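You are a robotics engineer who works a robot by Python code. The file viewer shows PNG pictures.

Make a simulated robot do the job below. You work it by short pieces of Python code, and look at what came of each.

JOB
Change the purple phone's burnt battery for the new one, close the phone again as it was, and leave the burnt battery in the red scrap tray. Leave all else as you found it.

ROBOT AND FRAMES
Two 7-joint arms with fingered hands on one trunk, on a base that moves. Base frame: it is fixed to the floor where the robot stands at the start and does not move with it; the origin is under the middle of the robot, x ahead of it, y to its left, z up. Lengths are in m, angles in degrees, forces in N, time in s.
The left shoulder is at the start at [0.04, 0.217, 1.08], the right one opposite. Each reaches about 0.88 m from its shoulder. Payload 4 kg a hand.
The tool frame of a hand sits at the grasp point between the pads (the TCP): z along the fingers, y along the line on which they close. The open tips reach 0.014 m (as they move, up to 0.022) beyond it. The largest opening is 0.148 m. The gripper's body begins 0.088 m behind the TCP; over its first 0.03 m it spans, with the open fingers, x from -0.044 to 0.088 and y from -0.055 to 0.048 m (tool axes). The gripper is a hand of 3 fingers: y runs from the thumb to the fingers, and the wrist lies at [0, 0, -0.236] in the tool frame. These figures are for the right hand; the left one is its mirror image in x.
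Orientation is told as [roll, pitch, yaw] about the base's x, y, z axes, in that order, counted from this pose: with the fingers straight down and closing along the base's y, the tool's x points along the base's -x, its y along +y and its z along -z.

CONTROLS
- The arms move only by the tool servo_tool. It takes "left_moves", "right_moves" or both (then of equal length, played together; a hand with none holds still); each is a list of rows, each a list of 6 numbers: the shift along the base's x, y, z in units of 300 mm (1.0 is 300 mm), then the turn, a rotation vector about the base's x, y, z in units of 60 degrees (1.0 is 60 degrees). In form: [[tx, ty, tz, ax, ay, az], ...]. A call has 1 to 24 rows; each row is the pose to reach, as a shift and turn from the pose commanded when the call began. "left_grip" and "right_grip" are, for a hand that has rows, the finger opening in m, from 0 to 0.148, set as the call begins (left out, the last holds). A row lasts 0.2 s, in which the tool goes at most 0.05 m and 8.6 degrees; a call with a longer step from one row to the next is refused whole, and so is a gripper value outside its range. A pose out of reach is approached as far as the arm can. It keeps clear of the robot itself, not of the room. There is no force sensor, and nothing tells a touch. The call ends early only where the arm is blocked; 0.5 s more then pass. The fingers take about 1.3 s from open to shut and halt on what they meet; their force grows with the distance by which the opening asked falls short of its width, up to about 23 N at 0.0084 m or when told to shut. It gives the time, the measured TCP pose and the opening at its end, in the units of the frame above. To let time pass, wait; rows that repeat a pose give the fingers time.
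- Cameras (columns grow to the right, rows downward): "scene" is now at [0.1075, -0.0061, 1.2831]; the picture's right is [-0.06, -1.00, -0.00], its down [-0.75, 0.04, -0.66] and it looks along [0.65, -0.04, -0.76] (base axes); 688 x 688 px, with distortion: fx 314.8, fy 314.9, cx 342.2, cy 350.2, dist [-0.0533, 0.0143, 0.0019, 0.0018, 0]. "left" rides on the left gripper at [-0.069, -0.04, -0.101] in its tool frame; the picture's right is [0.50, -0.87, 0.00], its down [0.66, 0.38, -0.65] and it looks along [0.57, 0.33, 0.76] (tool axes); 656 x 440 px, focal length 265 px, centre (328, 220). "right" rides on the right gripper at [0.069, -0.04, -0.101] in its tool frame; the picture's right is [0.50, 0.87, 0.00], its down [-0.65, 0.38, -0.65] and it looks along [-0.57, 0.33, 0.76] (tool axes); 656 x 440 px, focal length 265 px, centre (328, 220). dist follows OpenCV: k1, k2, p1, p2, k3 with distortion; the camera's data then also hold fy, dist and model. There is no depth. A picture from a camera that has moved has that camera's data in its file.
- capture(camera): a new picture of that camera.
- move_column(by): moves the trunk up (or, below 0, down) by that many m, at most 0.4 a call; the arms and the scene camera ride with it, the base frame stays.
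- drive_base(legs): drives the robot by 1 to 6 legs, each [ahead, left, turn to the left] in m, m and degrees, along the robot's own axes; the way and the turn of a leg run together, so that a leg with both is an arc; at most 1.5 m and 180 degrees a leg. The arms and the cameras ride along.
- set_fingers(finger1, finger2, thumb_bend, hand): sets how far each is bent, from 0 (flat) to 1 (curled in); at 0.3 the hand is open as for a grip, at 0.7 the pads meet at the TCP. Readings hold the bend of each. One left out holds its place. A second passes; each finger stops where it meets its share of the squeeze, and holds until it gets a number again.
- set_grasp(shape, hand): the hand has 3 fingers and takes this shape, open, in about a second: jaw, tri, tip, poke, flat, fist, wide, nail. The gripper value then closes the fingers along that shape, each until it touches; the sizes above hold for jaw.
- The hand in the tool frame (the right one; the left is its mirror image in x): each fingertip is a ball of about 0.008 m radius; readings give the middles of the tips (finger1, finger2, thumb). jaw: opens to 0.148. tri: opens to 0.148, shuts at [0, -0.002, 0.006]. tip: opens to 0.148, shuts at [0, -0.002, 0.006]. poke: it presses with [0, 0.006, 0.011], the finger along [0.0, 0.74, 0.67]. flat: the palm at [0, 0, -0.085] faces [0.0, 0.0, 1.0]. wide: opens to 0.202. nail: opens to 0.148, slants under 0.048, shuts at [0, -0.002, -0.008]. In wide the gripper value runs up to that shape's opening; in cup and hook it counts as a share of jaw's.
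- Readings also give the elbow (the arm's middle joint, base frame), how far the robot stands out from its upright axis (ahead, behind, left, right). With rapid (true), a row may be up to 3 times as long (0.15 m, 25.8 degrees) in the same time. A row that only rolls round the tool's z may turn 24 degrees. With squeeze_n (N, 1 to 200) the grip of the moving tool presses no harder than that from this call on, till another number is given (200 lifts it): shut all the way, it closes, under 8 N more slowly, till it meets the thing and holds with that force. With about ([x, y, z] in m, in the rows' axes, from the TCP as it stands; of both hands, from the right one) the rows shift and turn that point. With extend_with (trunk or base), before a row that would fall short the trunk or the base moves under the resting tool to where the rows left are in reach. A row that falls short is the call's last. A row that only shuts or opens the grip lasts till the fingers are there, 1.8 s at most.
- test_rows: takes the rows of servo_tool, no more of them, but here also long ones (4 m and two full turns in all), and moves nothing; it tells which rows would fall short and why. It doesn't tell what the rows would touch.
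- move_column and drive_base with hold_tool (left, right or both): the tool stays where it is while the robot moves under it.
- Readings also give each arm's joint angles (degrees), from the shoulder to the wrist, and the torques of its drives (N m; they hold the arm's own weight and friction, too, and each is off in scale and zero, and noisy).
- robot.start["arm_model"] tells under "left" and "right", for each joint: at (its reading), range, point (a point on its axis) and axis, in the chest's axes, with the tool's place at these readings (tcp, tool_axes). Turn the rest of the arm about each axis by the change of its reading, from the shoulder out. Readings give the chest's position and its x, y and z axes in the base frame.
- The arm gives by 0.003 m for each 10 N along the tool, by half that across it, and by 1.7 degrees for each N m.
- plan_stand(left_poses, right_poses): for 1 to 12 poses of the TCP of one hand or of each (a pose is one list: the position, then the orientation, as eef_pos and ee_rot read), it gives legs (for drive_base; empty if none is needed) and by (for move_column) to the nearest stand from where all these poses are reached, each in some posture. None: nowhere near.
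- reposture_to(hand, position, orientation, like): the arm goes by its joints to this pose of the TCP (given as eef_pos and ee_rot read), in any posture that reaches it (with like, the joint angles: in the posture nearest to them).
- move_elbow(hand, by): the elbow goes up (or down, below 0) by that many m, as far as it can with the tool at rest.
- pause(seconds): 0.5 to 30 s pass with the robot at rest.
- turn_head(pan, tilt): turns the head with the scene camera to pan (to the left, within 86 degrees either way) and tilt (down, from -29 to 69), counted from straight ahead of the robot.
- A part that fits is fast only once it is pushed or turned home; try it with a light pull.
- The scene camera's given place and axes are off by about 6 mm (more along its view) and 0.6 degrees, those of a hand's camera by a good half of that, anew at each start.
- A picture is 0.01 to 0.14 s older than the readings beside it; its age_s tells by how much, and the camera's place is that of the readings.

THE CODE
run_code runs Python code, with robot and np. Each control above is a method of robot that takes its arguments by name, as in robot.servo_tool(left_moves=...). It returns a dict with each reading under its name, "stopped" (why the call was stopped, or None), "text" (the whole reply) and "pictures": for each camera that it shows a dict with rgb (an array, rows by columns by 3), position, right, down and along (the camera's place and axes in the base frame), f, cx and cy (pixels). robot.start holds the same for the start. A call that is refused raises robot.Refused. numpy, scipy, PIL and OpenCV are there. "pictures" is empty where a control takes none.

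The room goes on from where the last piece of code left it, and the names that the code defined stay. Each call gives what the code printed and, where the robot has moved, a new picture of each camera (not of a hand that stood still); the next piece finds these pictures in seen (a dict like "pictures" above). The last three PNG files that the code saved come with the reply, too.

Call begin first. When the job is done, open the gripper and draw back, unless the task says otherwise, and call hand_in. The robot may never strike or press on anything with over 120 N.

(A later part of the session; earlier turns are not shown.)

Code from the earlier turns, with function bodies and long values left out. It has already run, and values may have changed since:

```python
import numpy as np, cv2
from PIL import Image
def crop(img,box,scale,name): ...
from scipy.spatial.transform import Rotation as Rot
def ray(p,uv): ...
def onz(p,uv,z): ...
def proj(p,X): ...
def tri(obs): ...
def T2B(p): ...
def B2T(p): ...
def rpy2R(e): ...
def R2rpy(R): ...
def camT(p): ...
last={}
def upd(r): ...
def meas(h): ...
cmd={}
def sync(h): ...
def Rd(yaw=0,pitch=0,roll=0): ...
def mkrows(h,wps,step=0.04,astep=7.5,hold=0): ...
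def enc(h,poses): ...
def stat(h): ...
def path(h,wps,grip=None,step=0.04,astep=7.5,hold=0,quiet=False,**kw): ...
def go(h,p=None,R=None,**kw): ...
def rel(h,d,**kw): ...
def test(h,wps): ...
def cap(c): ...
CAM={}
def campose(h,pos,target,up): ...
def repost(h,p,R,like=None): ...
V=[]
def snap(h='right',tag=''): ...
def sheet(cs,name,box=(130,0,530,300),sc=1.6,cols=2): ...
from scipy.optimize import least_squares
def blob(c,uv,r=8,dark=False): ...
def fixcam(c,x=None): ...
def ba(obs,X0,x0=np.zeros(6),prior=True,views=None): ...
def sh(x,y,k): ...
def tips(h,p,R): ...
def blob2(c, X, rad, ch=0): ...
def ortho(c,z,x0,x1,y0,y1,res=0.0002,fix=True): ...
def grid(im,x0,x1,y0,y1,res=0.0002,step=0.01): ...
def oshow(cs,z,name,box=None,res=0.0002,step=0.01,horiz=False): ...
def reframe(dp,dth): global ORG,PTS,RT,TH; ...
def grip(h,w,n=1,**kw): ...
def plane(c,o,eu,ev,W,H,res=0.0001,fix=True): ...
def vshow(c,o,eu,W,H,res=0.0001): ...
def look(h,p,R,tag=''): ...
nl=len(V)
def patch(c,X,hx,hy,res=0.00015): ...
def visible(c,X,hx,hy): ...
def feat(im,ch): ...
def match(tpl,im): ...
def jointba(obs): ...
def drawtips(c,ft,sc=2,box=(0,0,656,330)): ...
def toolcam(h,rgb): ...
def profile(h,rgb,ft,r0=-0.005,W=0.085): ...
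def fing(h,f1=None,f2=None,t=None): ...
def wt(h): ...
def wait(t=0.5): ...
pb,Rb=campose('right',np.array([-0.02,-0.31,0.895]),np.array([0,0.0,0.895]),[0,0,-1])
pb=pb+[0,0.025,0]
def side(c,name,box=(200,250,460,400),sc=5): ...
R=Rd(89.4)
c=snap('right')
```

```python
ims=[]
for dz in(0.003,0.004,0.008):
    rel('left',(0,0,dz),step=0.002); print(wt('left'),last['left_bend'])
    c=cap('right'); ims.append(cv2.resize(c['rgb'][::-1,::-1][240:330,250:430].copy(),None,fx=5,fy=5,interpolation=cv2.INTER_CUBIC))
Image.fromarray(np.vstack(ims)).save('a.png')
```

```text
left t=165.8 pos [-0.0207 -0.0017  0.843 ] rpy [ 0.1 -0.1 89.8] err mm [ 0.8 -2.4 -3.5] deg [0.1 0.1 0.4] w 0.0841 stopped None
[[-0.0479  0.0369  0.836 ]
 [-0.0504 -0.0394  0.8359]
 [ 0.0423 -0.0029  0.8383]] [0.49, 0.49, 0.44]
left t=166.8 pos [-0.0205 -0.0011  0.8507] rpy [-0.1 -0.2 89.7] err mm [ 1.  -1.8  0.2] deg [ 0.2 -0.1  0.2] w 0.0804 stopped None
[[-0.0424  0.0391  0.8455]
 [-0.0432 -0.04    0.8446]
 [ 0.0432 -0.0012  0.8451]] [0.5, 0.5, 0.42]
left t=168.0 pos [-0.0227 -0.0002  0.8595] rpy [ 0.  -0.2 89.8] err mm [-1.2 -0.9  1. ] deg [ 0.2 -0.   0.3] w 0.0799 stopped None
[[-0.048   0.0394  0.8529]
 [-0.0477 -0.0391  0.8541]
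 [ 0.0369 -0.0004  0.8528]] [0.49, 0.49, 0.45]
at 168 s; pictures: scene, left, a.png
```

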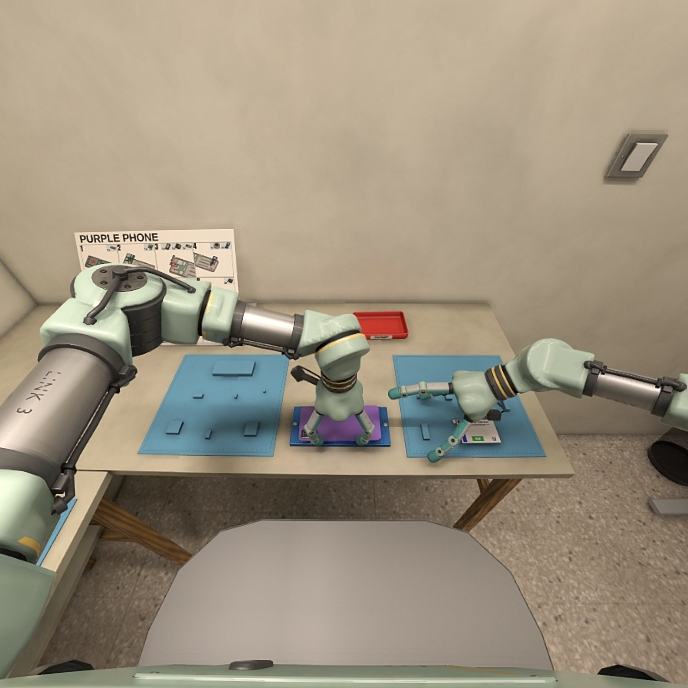

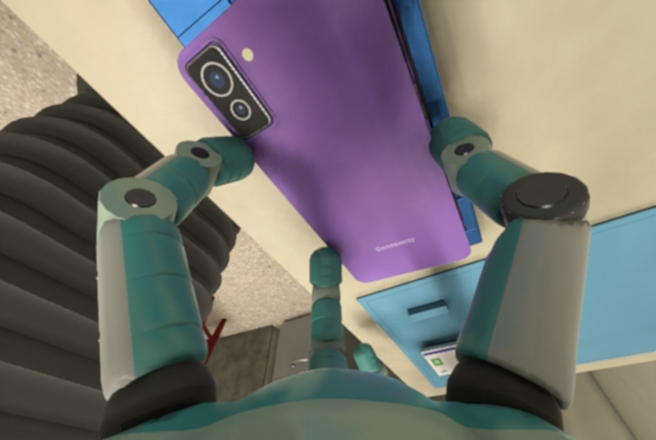

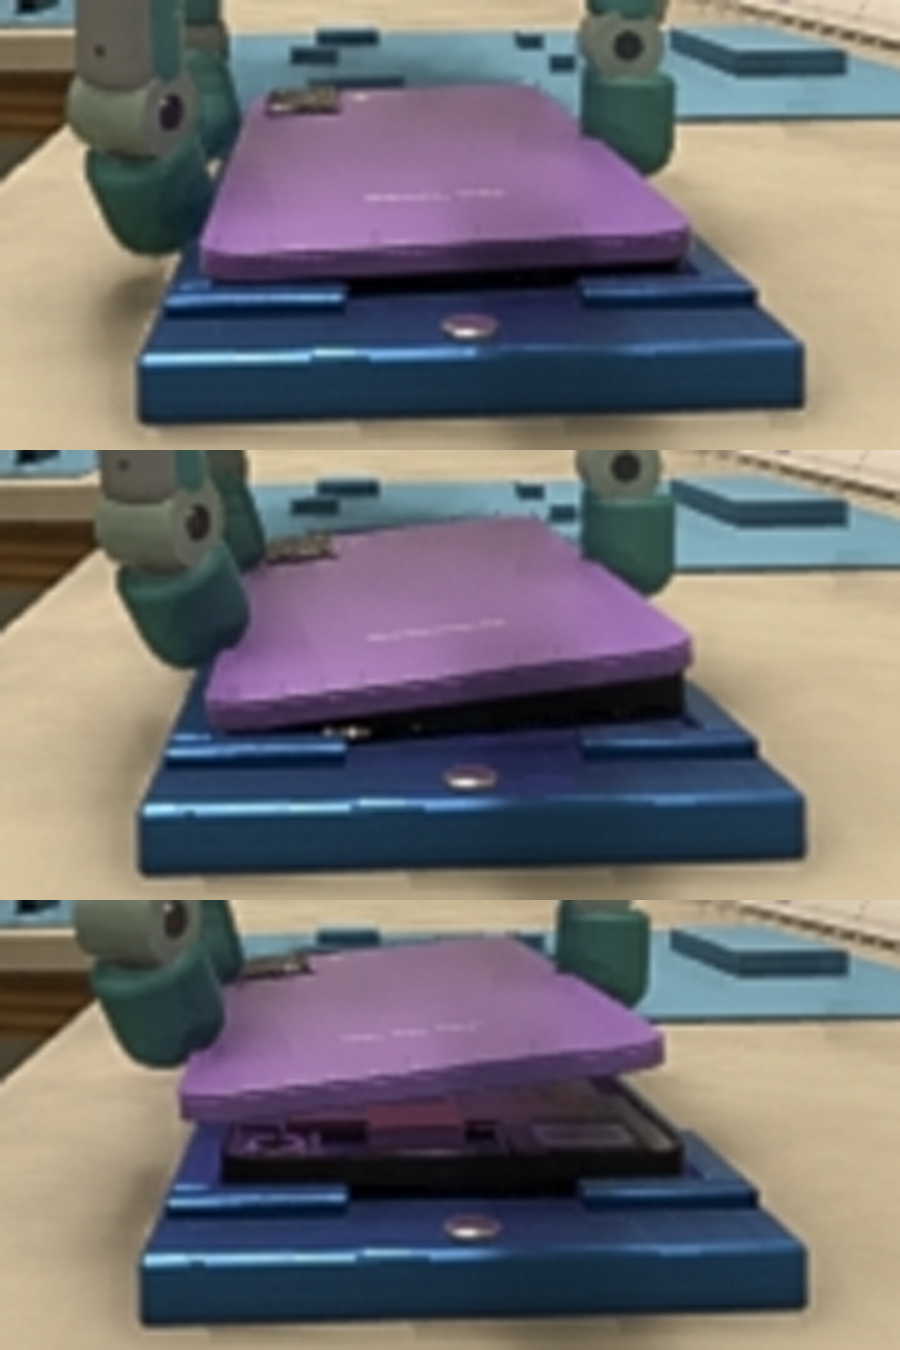

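```python
c1=cap('left'); wait(2); c2=cap('left'); stat('left'); print(wt('left'),last['left_bend'])
def findblob(c,uv,r=7,ch=1):
    u,v=int(uv[0]),int(uv[1]); g=c['rgb'][v-r:v+r+1,u-r:u+r+1,ch].astype(float)
    w=np.clip((g-np.percentile(g,30))/(g.max()-np.percentile(g,30))*2-0.6,0,1); ys,xs=np.mgrid[-r:r+1,-r:r+1]
    return np.array([u+(w*xs).sum()/w.sum(),v+(w*ys).sum()/w.sum()])
print(findblob(c1,(247,54),11),findblob(c2,(247,54),11))
c=cap('right'); side(c,'a.png',box=(230,220,450,340),sc=6)
```

```text
left t=170.0 pos [-0.0227 -0.0001  0.8595] rpy [ 0.  -0.2 89.8] err mm [-1.2 -0.8  1. ] deg [ 0.2 -0.   0.3] w 0.0799 stopped None
[[-0.0479  0.0394  0.8529]
 [-0.0476 -0.0391  0.8541]
 [ 0.0369 -0.0004  0.8528]] [0.49, 0.49, 0.45]
[247.1941  54.1947] [247.1832  54.1981]
at 170 s; pictures: scene, a.png
```

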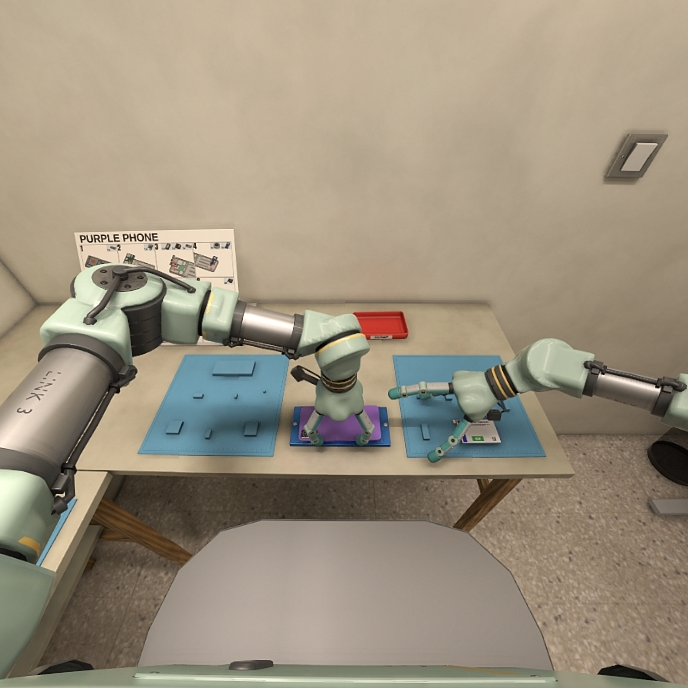

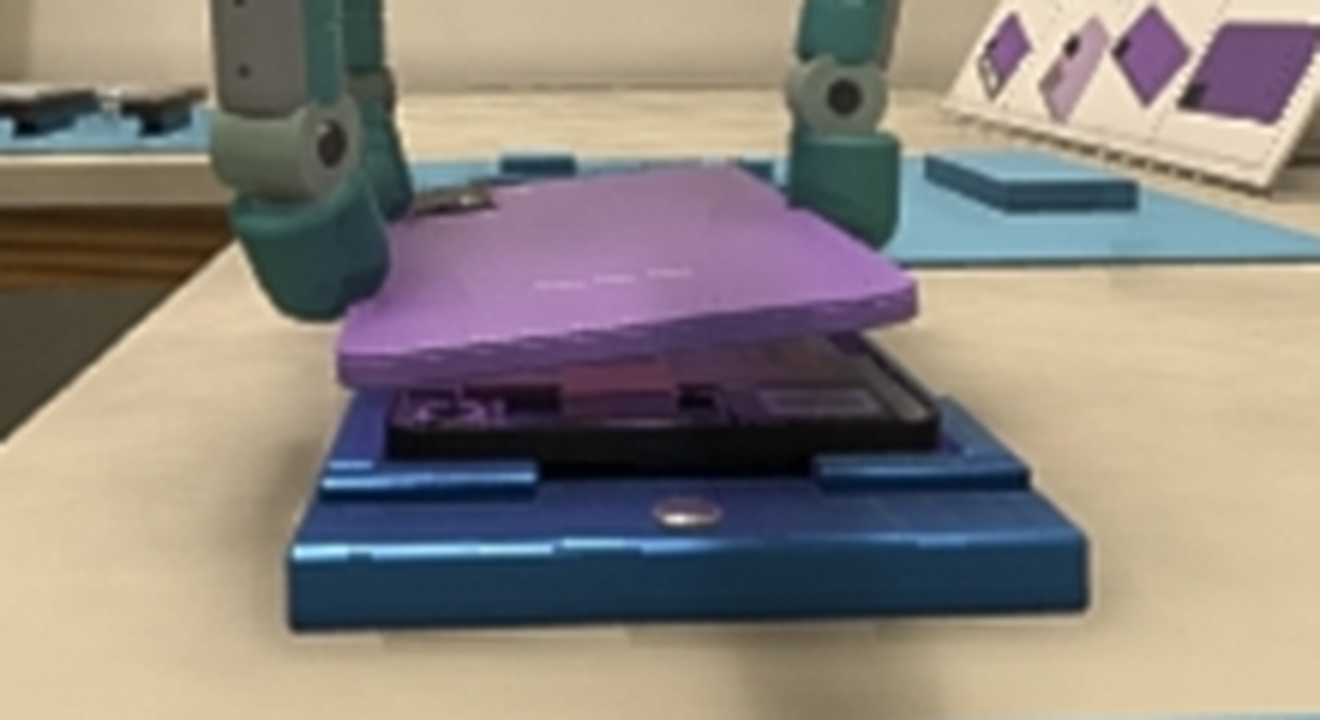

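```python
from scipy.ndimage import map_coordinates
def rrect(hx,hy,r,ds=0.003):
    P_=[];N=[]
    for s_ in(-1,1):
        for y in np.arange(-hy+r+0.001,hy-r,ds): P_.append((s_*hx,y,0));N.append((s_,0,0))
        for x in np.arange(-hx+r+0.001,hx-r,ds): P_.append((x,s_*hy,0));N.append((0,s_,0))
    if r>0.003:
        for sx in(-1,1):
            for sy in(-1,1):
                for a in np.radians([22,45,68]): P_.append((sx*(hx-r+r*np.cos(a)),sy*(hy-r+r*np.sin(a)),0));N.append((sx*np.cos(a),sy*np.sin(a),0))
    return np.array(P_,float),np.array(N,float)
def purple(rgb):
    a=rgb.astype(float); return np.clip(np.minimum(a[...,0]*1.1,a[...,2])-a[...,1],0,60)*2+np.where(np.minimum(a[...,0]*1.1,a[...,2])-a[...,1]>8,a[...,0],0)*0.0
def edges(q,g,Pw,Nw,rng,sign=-1,thr=4):
    uv=proj(q,Pw); n=proj(q,Pw+Nw*0.001)-uv
    t=proj(q,Pw+np.cross(Nw,np.cross(Nw[0],Nw[-1]+1e-3)*0+[0,0,1])*0.001)-uv
    t/=np.linalg.norm(t,axis=1)[:,None]; nn=np.stack([-t[:,1],t[:,0]],1); nn*=np.sign((nn*n).sum(1))[:,None]
    ss=np.arange(-rng-1,rng+1.01,0.25); out=[]
    for k in range(len(uv)):
        pts=uv[k]+ss[:,None]*nn[k]
        if pts.min()<1 or pts[:,0].max()>g.shape[1]-2 or pts[:,1].max()>g.shape[0]-2: continue
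        v=np.mean([map_coordinates(g,[(pts+a*t[k])[:,1],(pts+a*t[k])[:,0]],order=1) for a in(-1,0,1)],0)
        d=(v[8:]-v[:-8]); d=d*sign if sign else np.abs(d)
        i=np.argmax(d)
        if d[i]<thr or i==0 or i==len(d)-1: continue
        m=d>0.7*d[i]; a=b=i
        while a>0 and m[a-1]: a-=1
        while b<len(d)-1 and m[b+1]: b+=1
        w=d[a:b+1]-0.7*d[i]; s0=(ss[4:-4][a:b+1]*w).sum()/w.sum()
        out.append((k,uv[k]+s0*nn[k],nn[k]))
    return out
def pose6(x): return x[:3],Rot.from_rotvec(x[3:6]).as_matrix()
def fitpose(cs,model,x0,gfun,rngs=(8,5,3,2),free=(0,1,2,3,4,5),sign=-1,thr=8,keep=None,pts=()):
    Pm,Nm=model; x=np.array(x0,float); free=list(free)
    qs=[fixcam(c) if ('hand' in c and not c.get('fixed')) else c for c in cs]; gs=[gfun(c['rgb']) for c in cs]
    for rng in rngs:
        p,R=pose6(x); E=[edges(q,g,Pm@R.T+p,Nm@R.T,rng,sign,thr) for q,g in zip(qs,gs)]
        if keep: E=[[e for e in Ei if keep(i,Pm[e[0]],e[1])] for i,Ei in enumerate(E)]
        def f(z):
            y=x.copy(); y[free]=z; p,R=pose6(y); res=[]
            for q,Ei in zip(qs,E):
                if not Ei: continue
                uv=proj(q,Pm[[e[0] for e in Ei]]@R.T+p); res+=list(((uv-np.array([e[1] for e in Ei]))*np.array([e[2] for e in Ei])).sum(1))
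            for i,Xm,uv in pts: res+=list((proj(qs[i],R@np.array(Xm)+p)[0]-uv)*3)
            return np.array(res)
        o=least_squares(f,x[free],x_scale=0.001,loss='cauchy',f_scale=0.5); x[free]=o.x
    r=f(o.x); print('fit mm',np.round(x[:3]*1000,2),'deg',np.round(np.degrees(x[3:]),2),'n',len(r),'med',np.round(np.median(np.abs(r)),2),'inl',(np.abs(r)<0.7).sum())
    return x
def overlay(c,models,sc=2,box=None):
    q=fixcam(c) if ('hand' in c and not c.get('fixed')) else c
    im=cv2.resize(c['rgb'],None,fx=sc,fy=sc,interpolation=cv2.INTER_CUBIC)
    for (Pm,Nm),x in models:
        p,R=pose6(np.array(x,float))
        for u,v in proj(q,Pm@R.T+p): cv2.circle(im,(int(round((u+.5)*sc-.5)),int(round((v+.5)*sc-.5))),1,(255,255,0),-1)
    if box: im=im[box[1]*sc:box[3]*sc,box[0]*sc:box[2]*sc]
    return im
COV=rrect(0.0385,0.0825,0.008)
pg=lambda rgb: np.clip(rgb[...,0].astype(float)-rgb[...,1],-10,25)*4+ (rgb[...,0].astype(float)-rgb[...,1]>8)*0.0
for i in(1,4,5,18,20,21): fitpose([V[i]],COV,[0,0,0.8377,0,0,0],pg,rngs=(3,2),free=(0,1,5))
c2['hand']='left'
xc=fitpose([c2],COV,[-0.006,0,0.851,0,np.radians(-5.7),0],pg,pts=[(0,(-0.0097,0.0687,0),findblob(c2,(247,54),11))])
Image.fromarray(overlay(c2,[(COV,xc)])).save('a.png')
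oshow([V[nl],V[nl+1]],0.828,'b.png',box=(0.12,0.22,0.20,0.34),res=0.00022,step=0.01,horiz=True)
```

```text
fit mm [ -0.65   0.43 837.7 ] deg [ 0.    0.   -0.17] n 152 med 0.35 inl 120
fit mm [  0.39  -0.52 837.7 ] deg [ 0.  0. -0.] n 147 med 0.6 inl 85
fit mm [  0.94  -0.03 837.7 ] deg [0.   0.   0.05] n 148 med 0.59 inl 84
fit mm [ -1.28   0.05 837.7 ] deg [ 0.    0.   -0.36] n 152 med 0.81 inl 70
fit mm [  0.6  -0.3 837.7] deg [ 0.    0.   -0.37] n 152 med 0.38 inl 116
fit mm [ -0.26  -0.34 837.7 ] deg [ 0.    0.   -0.52] n 148 med 0.62 inl 79
fit mm [ -6.07  -1.18 855.1 ] deg [ 1.9  -8.52 -0.05] n 105 med 0.4 inl 78
at 170 s; pictures: a.png, b.png
```

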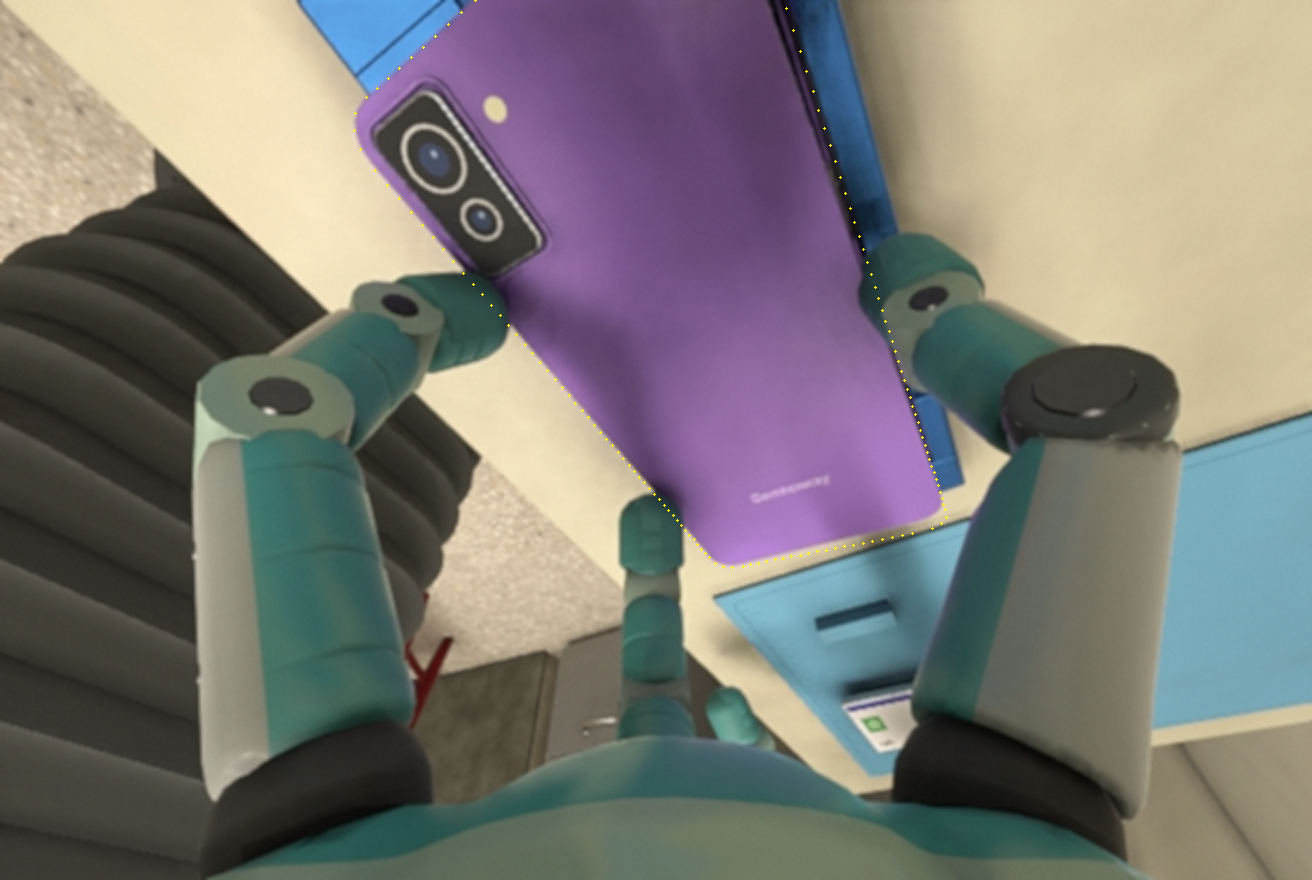

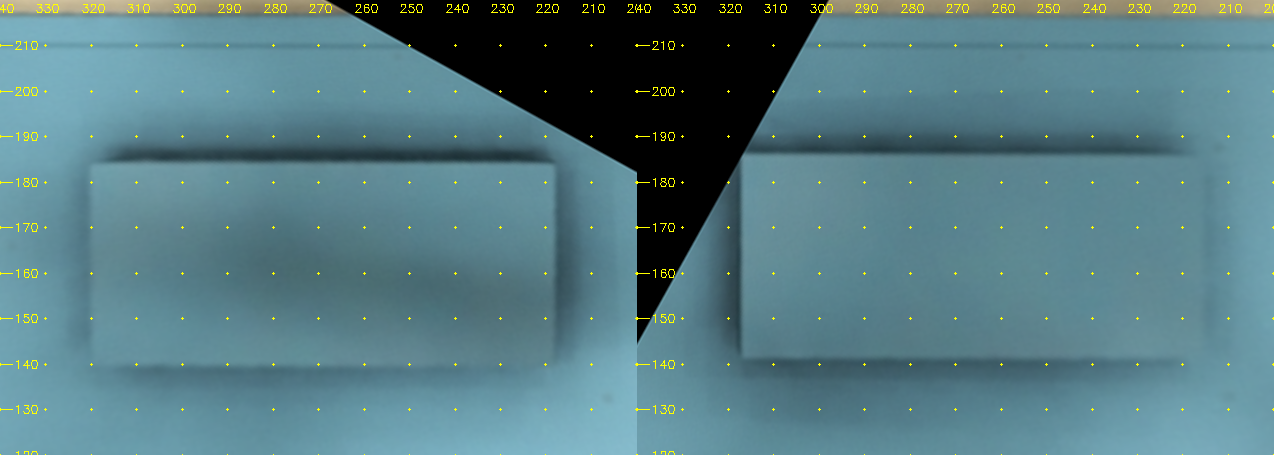

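```python
pg=lambda rgb: np.clip(np.minimum(rgb[...,0].astype(float),rgb[...,2])-rgb[...,1],-4,22)*4
for i in(1,4,5,18,20,21): fitpose([V[i]],COV,[0,0,0.8377,0,0,0],pg,rngs=(3,2),free=(0,1,2,5))
fp=[(0,(-0.0097,0.0687,0),findblob(c2,(247,54),11))]
xc=fitpose([c2],COV,[-0.006,0,0.851,0,np.radians(-5.7),0],pg,pts=fp)
c['hand']='right'
Image.fromarray(overlay(c2,[(COV,xc)])).save('a.png')
Image.fromarray(overlay(c,[(COV,xc)],sc=6,box=(230,110,420,210))[::-1,::-1]).save('c.png')
Image.fromarray(np.vstack([vshow(V[7],(0.12,0.2175,0.845),(1,0,0),0.1,0.03),vshow(V[8],(0.12,0.2175,0.845),(1,0,0),0.1,0.03),vshow(V[7],(-0.07,0.1415,0.835),(1,0,0),0.1,0.03)])).save('b.png')
```

```text
fit mm [ -0.8    0.45 838.43] deg [ 0.    0.   -0.17] n 152 med 0.38 inl 103
fit mm [  0.51  -0.48 838.48] deg [ 0.    0.   -0.04] n 152 med 0.48 inl 93
fit mm [  1.83  -1.21 841.57] deg [0. 0. 0.] n 125 med 0.26 inl 111
fit mm [ -1.53   0.11 839.87] deg [ 0.    0.   -0.24] n 152 med 0.33 inl 123
fit mm [  0.6  -0.3 837.7] deg [ 0.    0.   -0.37] n 152 med 0.4 inl 107
fit mm [ -0.    -0.12 839.28] deg [ 0.    0.   -0.34] n 148 med 0.23 inl 118
fit mm [ -5.73  -0.88 852.57] deg [ 1.64 -5.6   0.12] n 114 med 0.21 inl 102
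at 170 s; pictures: a.png, c.png, b.png
```

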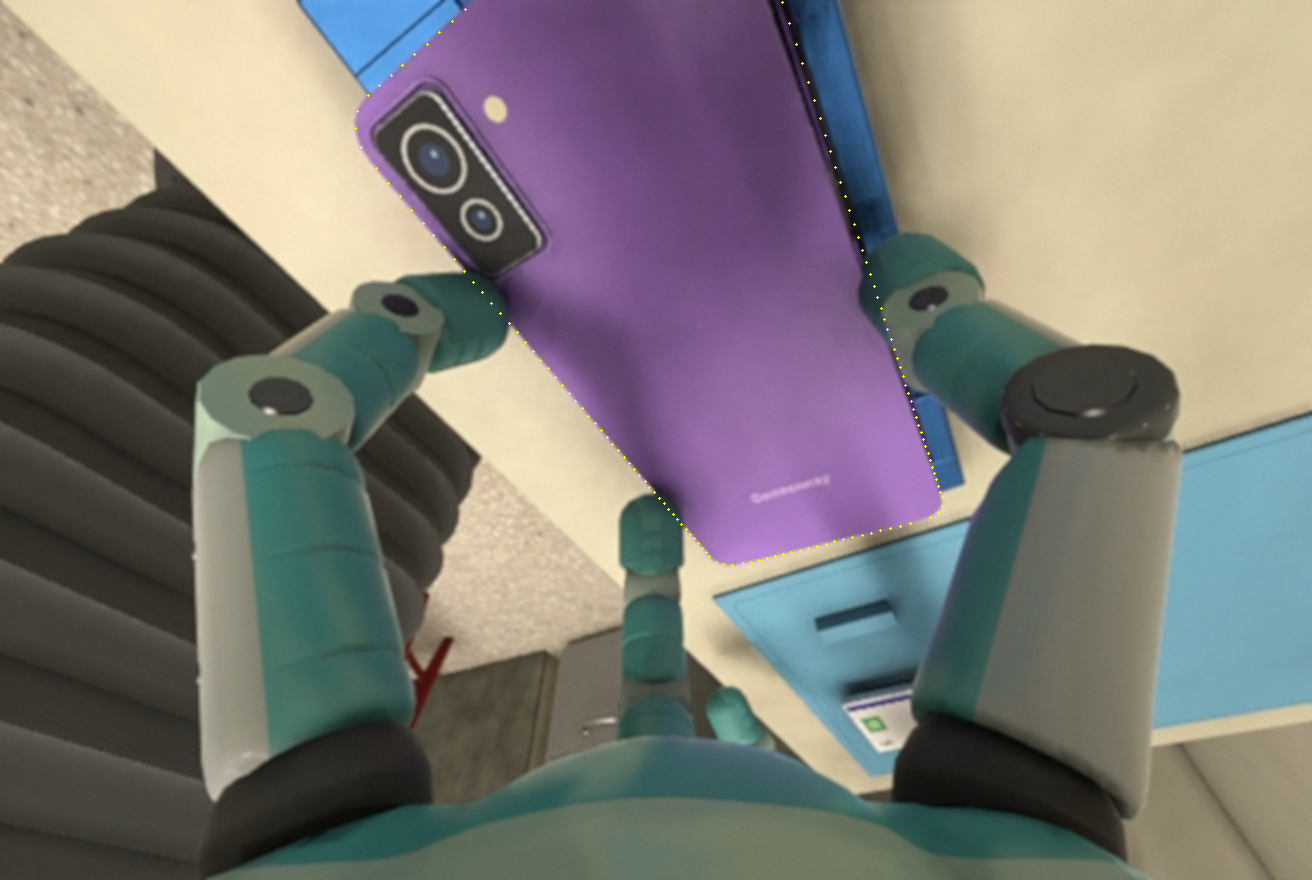

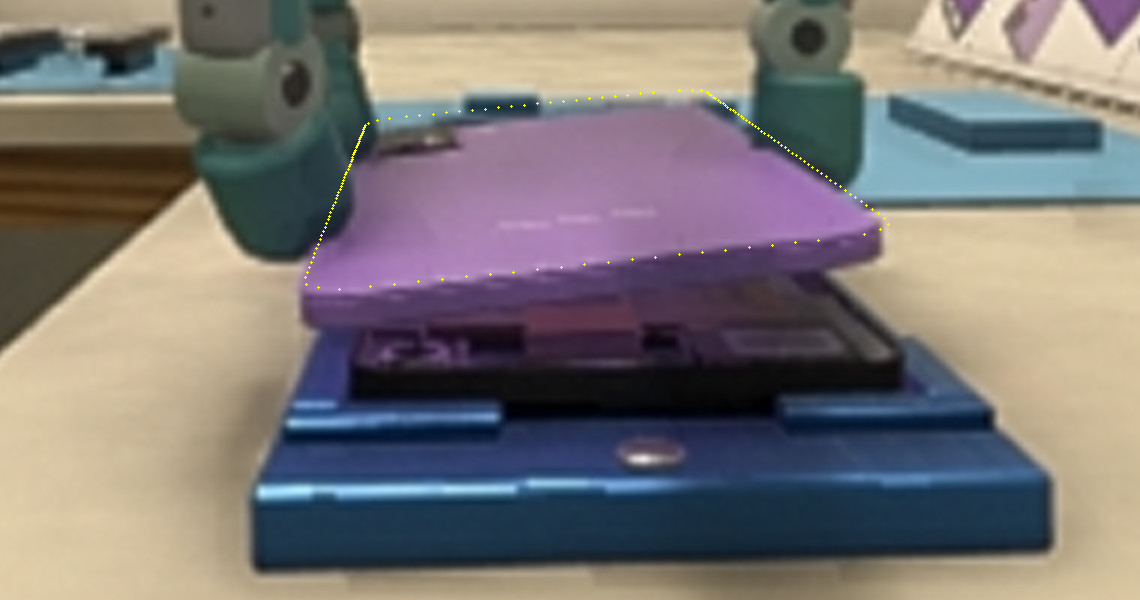

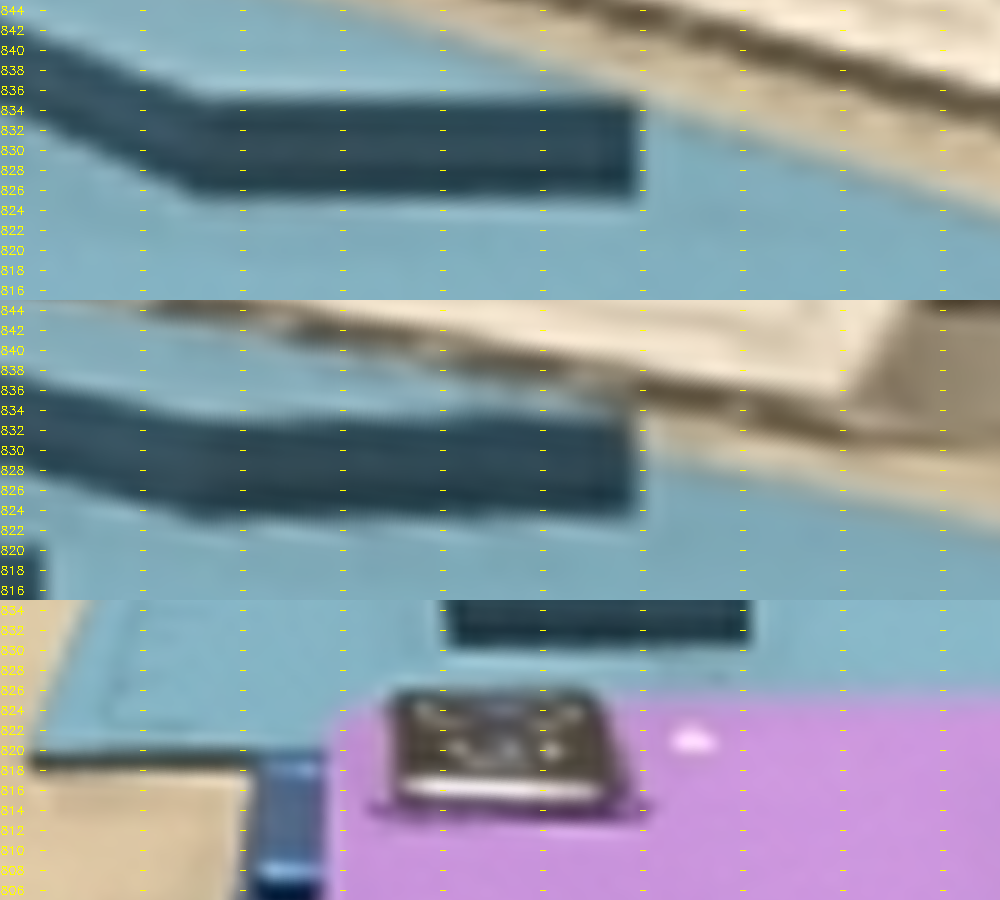

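```python
def campose_of(c):
    h=c['hand']; A=Rot.from_matrix(np.stack([c['right'],c['down'],c['along']],1)).as_matrix(); R=A@CAM[h][1].T; return c['position']-R@CAM[h][0],R
pL,RL=cmd['left']
off=np.array([-0.0057,-0.0009,0.851])-meas('left')[0]
Rn=Rot.from_rotvec(np.radians([-0.6,4.2,-0.6])).as_matrix()
tgt=np.array([0.163,0.268,0.8327])
pt=tgt-Rn@off; print(off,pt)
rel('left',(0,0,0.015),step=0.004)
test('left',[(pt+[0,0,0.035],Rn@RL),(pt,Rn@RL)])
go('left',pt+[0,0,0.035],Rn@RL,step=0.014); wait()
c=snap('left'); print(findblob(c,(247,54),11),wt('left'))
```

```text
[ 0.017  -0.0008 -0.0085] [0.1467 0.269  0.8424]
left t=171.2 pos [-0.0217  0.0007  0.8747] rpy [ 0.  -0.2 89.8] err mm [-0.2 -0.   1.2] deg [ 0.2 -0.   0.3] w 0.0799 stopped None
every row is in reach
left fingertips at the last pose, as now bent (base frame): [[0.964, 0.111, 0.839], [0.934, 0.037, 0.839], [1.027, 0.041, 0.832]]
left t=177.0 pos [0.1477 0.2694 0.8792] rpy [ 4.   0.6 89.2] err mm [1.  0.3 1.8] deg [ 0.1 -0.2  0.3] w 0.08 stopped None
[247.0862  54.151 ] [[0.1225 0.309  0.8742]
 [0.1214 0.2304 0.8757]
 [0.2067 0.2683 0.8687]]
at 178 s; pictures: scene, left
```

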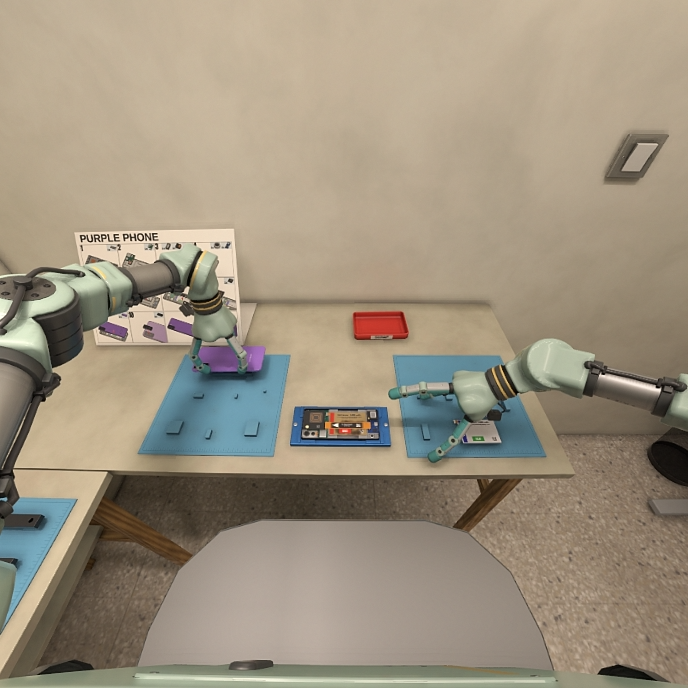

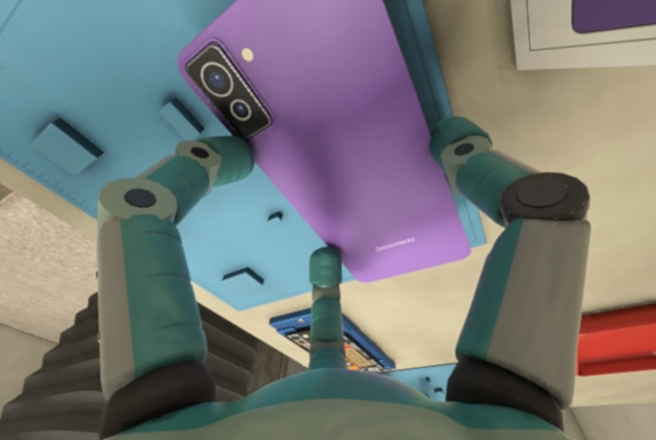

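```python
go('left',pt+[0,0,0.008],step=0.008)
for dz in(0.003,0.001,-0.001,-0.002):
    go('left',pt+[0,0,dz],step=0.003); c=cap('left'); print(findblob(c,(247,54),11),wt('left')[:,2])
c=cap('right'); side(c,'a.png',box=(330,220,480,300),sc=8)
```

```text
left t=178.8 pos [0.146  0.2672 0.8519] rpy [ 4.1  0.6 89.2] err mm [-0.7 -1.8  1.5] deg [ 0.1 -0.1  0.3] w 0.08 stopped None
left t=179.5 pos [0.146  0.2687 0.8462] rpy [ 4.1  0.6 89.2] err mm [-0.7 -0.3  0.8] deg [ 0.1 -0.1  0.3] w 0.08 stopped None
[247.0679  54.182 ] [0.8409 0.8424 0.8353]
left t=179.9 pos [0.1461 0.2683 0.8458] rpy [ 4.   0.6 89.2] err mm [-0.6 -0.7  2.4] deg [ 0.1 -0.2  0.3] w 0.08 stopped None
[246.8729  54.2954] [0.8405 0.8422 0.835 ]
left t=180.6 pos [0.1458 0.2666 0.8447] rpy [ 4.2  0.4 89.2] err mm [-0.9 -2.5  3.3] deg [0.3 0.  0.3] w 0.0808 stopped None
[247.6737  52.1799] [0.8405 0.8402 0.8361]
left t=181.3 pos [0.146  0.2668 0.8445] rpy [ 4.1  0.4 89.2] err mm [-0.8 -2.3  4.1] deg [ 0.3 -0.1  0.3] w 0.0801 stopped None
[246.669   54.1299] [0.8399 0.8406 0.8337]
at 181 s; pictures: scene, left, a.png
```

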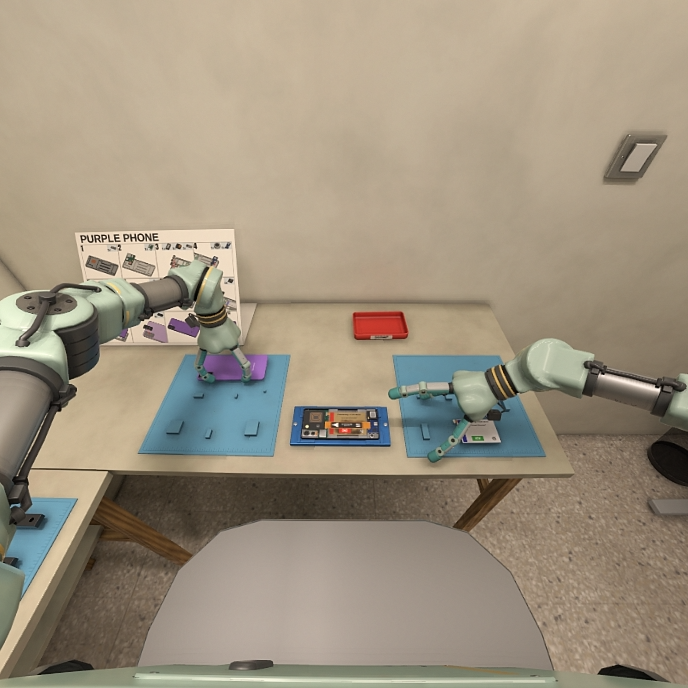

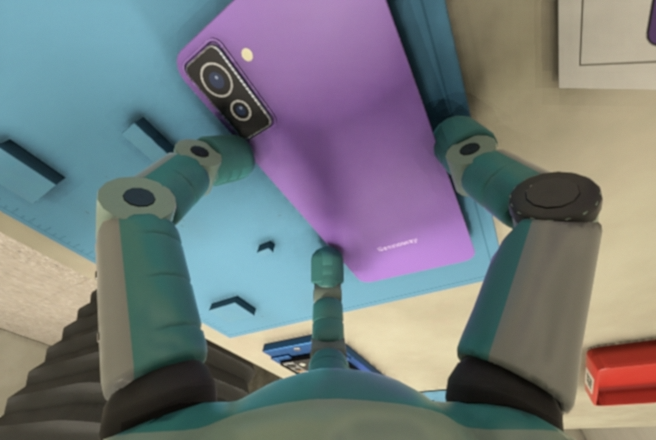

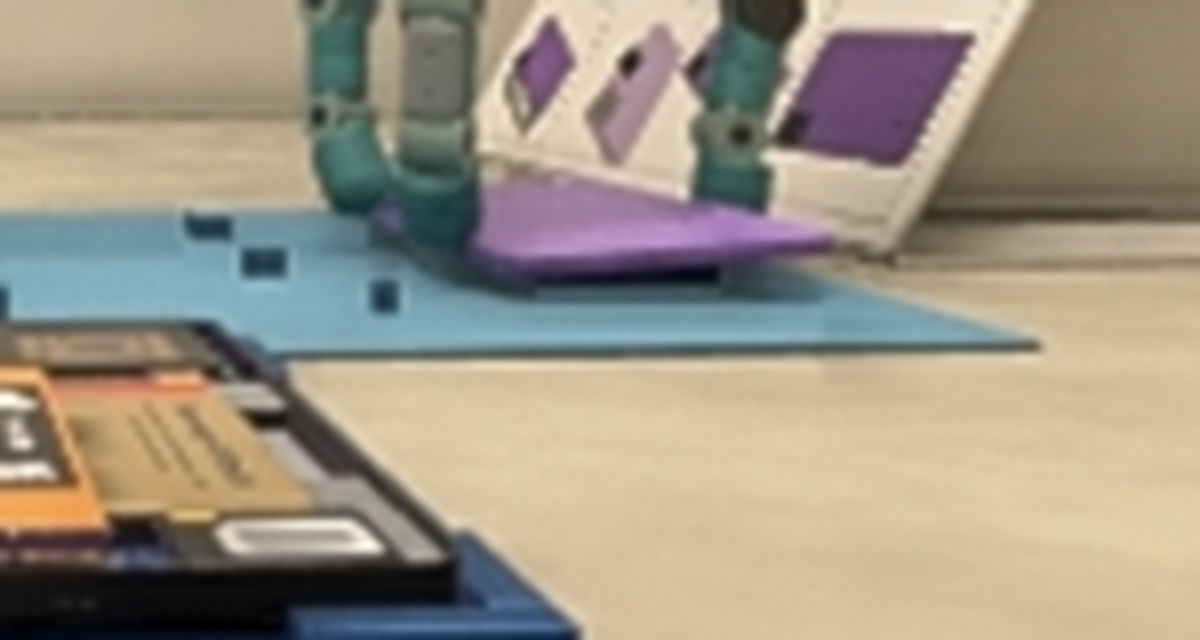

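```python
go('left',pt+[0,-0.001,0.0015],step=0.003)
fing('left',0.44,0.44,0.39); wait(0.5); print(wt('left'))
rel('left',(-0.0,0,0.05),step=0.012); wait(); ccov=snap('left','cover on rest')
path('left',[((0.05,0.30,0.98),Rd(60))]); upd(robot.set_grasp(shape='jaw',hand='left'))
path('right',[(pb+[0,0,0.06],Rb),((0,-0.03,0.93),Rd(60))])
n1=len(V)
look('right',(0.005,0.0,0.885),Rd(150),'open')
look('right',(0.0,0.01,0.885),Rd(90),'open')
look('right',(0.0,0.015,0.885),Rd(30),'open')
look('right',(0.0,0.0,0.885),Rd(-20),'open')
oshow([V[n1],V[n1+3]],0.836,'a.png',box=(-0.05,0.05,-0.10,0.10),res=0.00015)
```

```text
left t=181.9 pos [0.1457 0.2665 0.8448] rpy [ 4.2  0.4 89.1] err mm [-1.  -1.5  0.9] deg [0.3 0.  0.2] w 0.0802 stopped None
bend [0.44, 0.44, 0.41] r [55.7 55.7 66.3] z [6.5 5.9 6.8] None
[[0.1186 0.3165 0.8406]
 [0.1166 0.2201 0.842 ]
 [0.2115 0.2667 0.8343]]
left t=185.1 pos [0.1476 0.2674 0.8936] rpy [ 3.9  0.5 89.1] err mm [ 0.9 -0.6 -0.3] deg [ 0.2 -0.3  0.2] w 0.0907 stopped None
left t=187.0 pos [0.052  0.2974 0.9815] rpy [-0.1 -0.3 60.2] err mm [ 2.  -2.6  1.5] deg [ 0.2 -0.2  0.1] w 0.0907 stopped None
right t=191.2 pos [-0.0002 -0.0314  0.9291] rpy [-0.2  0.1 60. ] err mm [-0.2 -1.4 -0.9] deg [-0.2 -0.1 -0. ] w 0.147 stopped None
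right t=194.8 pos [0.0039 0.0012 0.8841] rpy [  0.2  -0.1 149.8] err mm [-1.1  1.2 -0.9] deg [-0.1  0.2 -0.1] w 0.147 stopped None
right t=197.7 pos [0.0005 0.0089 0.8851] rpy [ 0.1  0.4 90. ] err mm [ 0.5 -1.1  0.1] deg [-0.4  0.1 -0.1] w 0.147 stopped None
right t=200.3 pos [0.0017 0.014  0.8849] rpy [-0.1  0.2 30. ] err mm [ 1.7 -1.  -0.1] deg [-0.2  0.1  0.1] w 0.147 stopped None
right t=202.6 pos [ 0.0005 -0.0006  0.8859] rpy [ -0.4   0.1 -20. ] err mm [ 0.5 -0.6  0.9] deg [-0.3  0.2 -0. ] w 0.147 stopped None
at 203 s; pictures: scene, right, left, a.png
```

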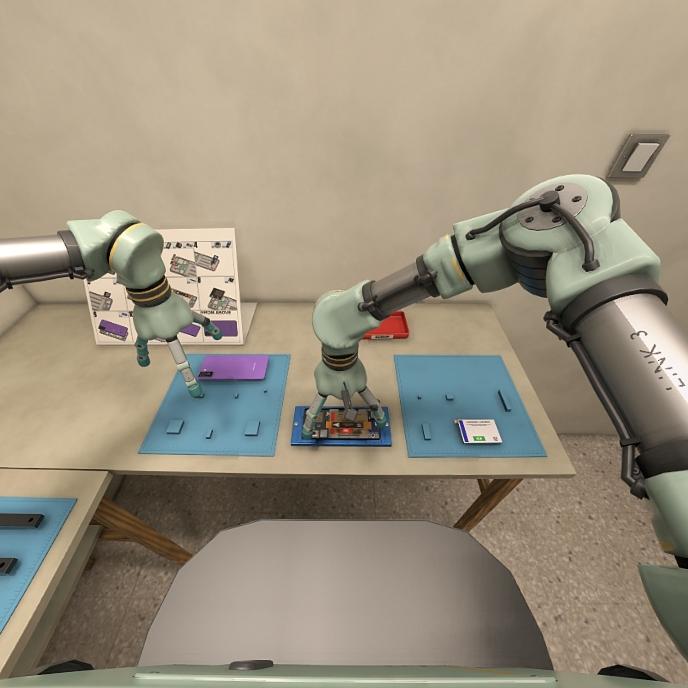

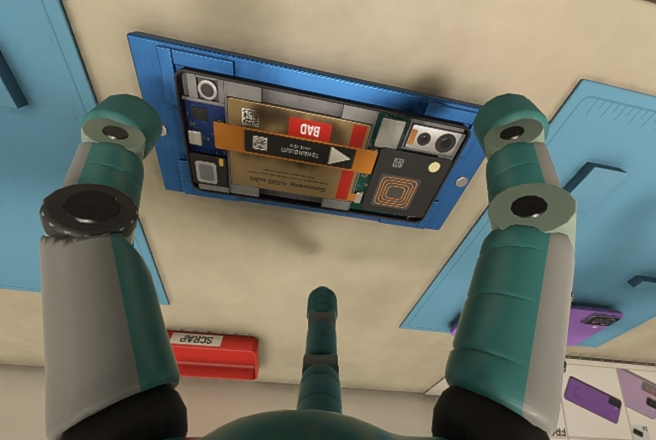

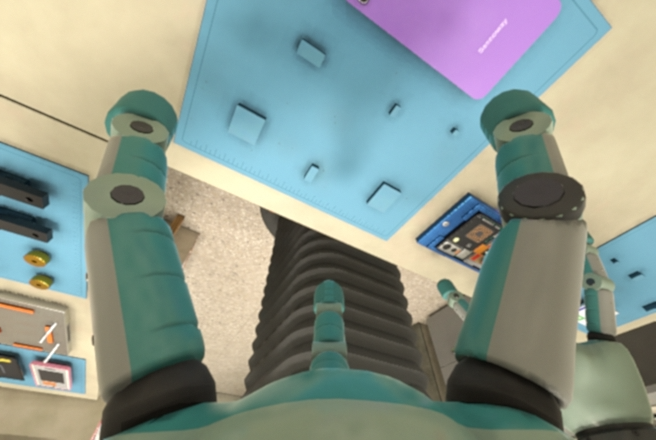

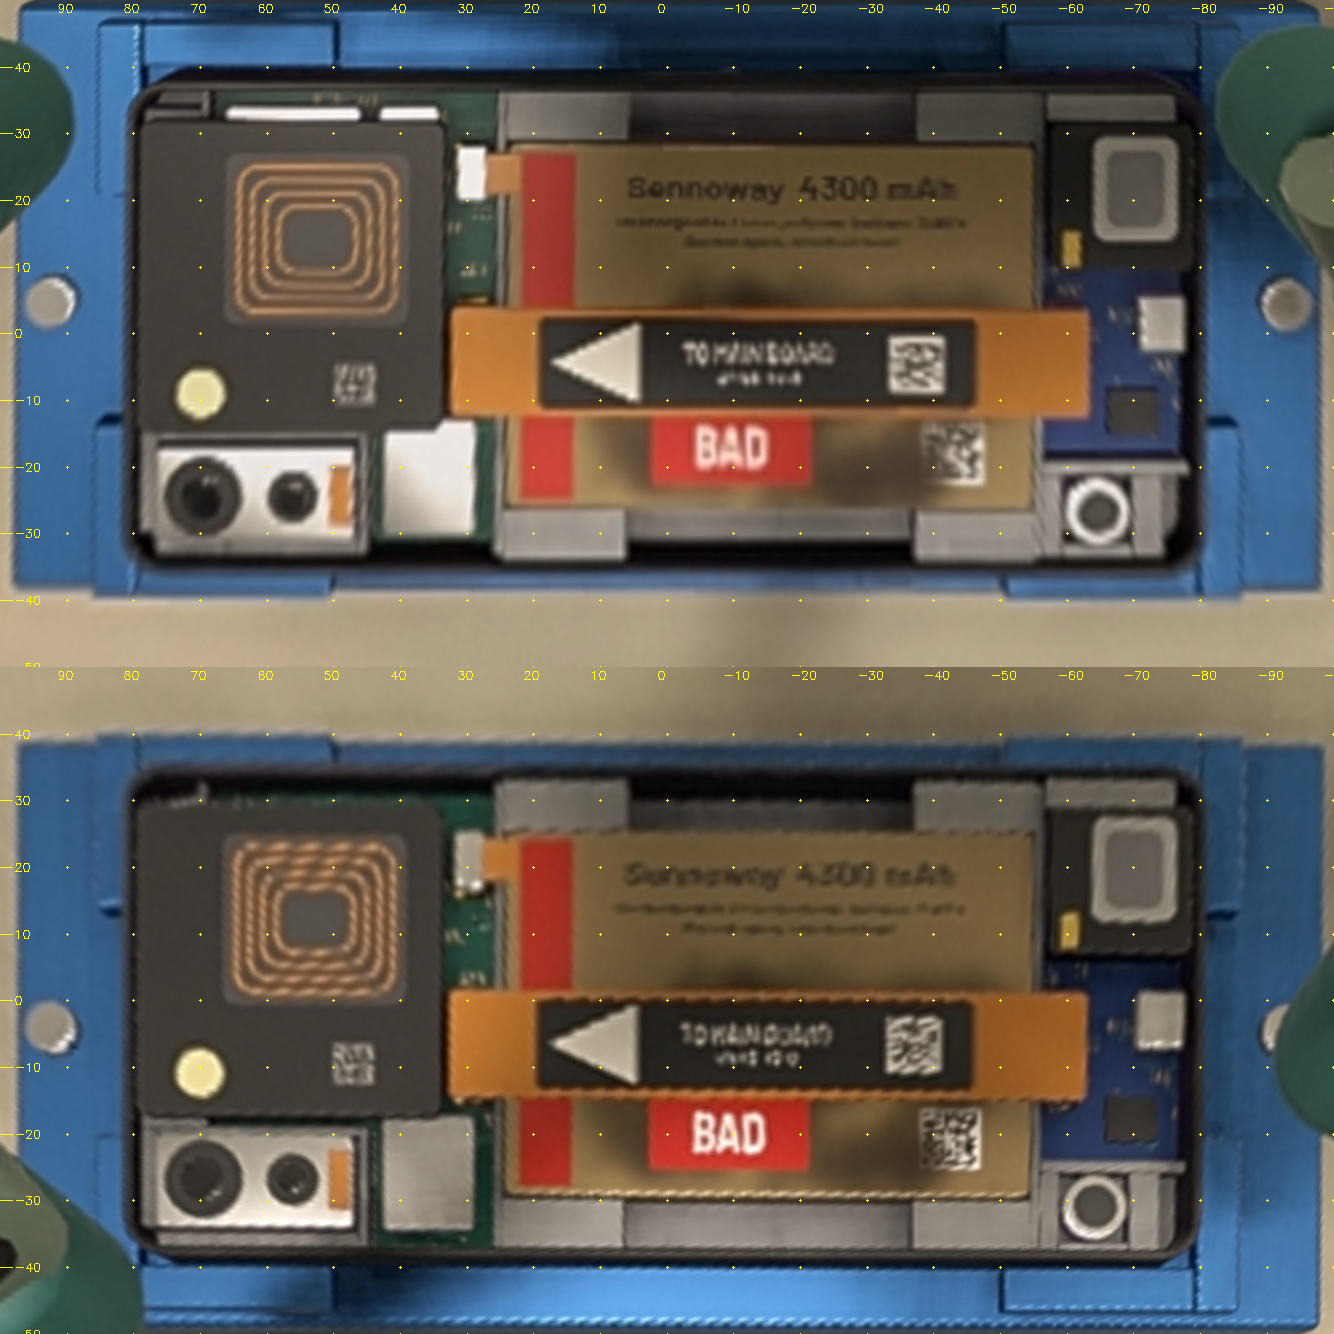

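```python
path('right',[((0,-0.02,0.94),Rd(20))])
pa,Ra=campose('right',np.array([-0.115,-0.105,0.90]),np.array([0.0,0.0,0.90]),[0,0,-1])
pb2,Rb2=campose('right',np.array([-0.005,-0.19,0.895]),np.array([0,0.0,0.895]),[0,0,-1])
test('right',[(pb2+[0,0,0.04],Rb2),(pb2,Rb2),(pa,Ra)])
print(tips('right',pb2,Rb2),tips('right',pa,Ra))
go('right',pb2+[0,0,0.04],Rb2); cb=look('right',pb2,Rb2,'open side'); ca=look('right',pa,Ra,'open side')
crop(cb['rgb'][::-1,::-1].copy(),(200,280,460,440),5,'a.png')
crop(ca['rgb'][::-1,::-1].copy(),(170,270,500,440),4.2,'b.png')
```

```text
right t=204.2 pos [-0.0004 -0.021   0.9412] rpy [ 0.   0.  20.2] err mm [-0.4 -1.   1.2] deg [0.  0.  0.2] w 0.147 stopped None
every row is in reach
right fingertips at the last pose, as now bent (base frame): [[0.666, -0.083, 0.859], [0.766, -0.121, 0.952], [0.716, -0.216, 0.859]]
[[-0.0726 -0.0829  0.8538]
 [-0.0001 -0.0041  0.9467]
 [ 0.069  -0.0869  0.8533]] [[-0.0848  0.018   0.8588]
 [ 0.0223  0.0204  0.9517]
 [ 0.0106 -0.0868  0.8583]]
right t=207.0 pos [-0.0011 -0.0631  0.9293] rpy [ 30.2 -41.1  46.7] err mm [ 0.4 -0.9  0.2] deg [ 0.2 -0.  -0.3] w 0.147 stopped None
right t=208.2 pos [ 0.0017 -0.0635  0.8879] rpy [ 30.1 -41.1  46.7] err mm [ 3.2 -1.3 -1.2] deg [ 0.2 -0.1 -0.4] w 0.147 stopped None
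right t=210.6 pos [-0.02   -0.0173  0.8931] rpy [ 30.1 -40.8   1.1] err mm [ 0.5  1.6 -1. ] deg [0.1 0.1 0.1] w 0.147 stopped None
at 211 s; pictures: scene, right, a.png, b.png
```

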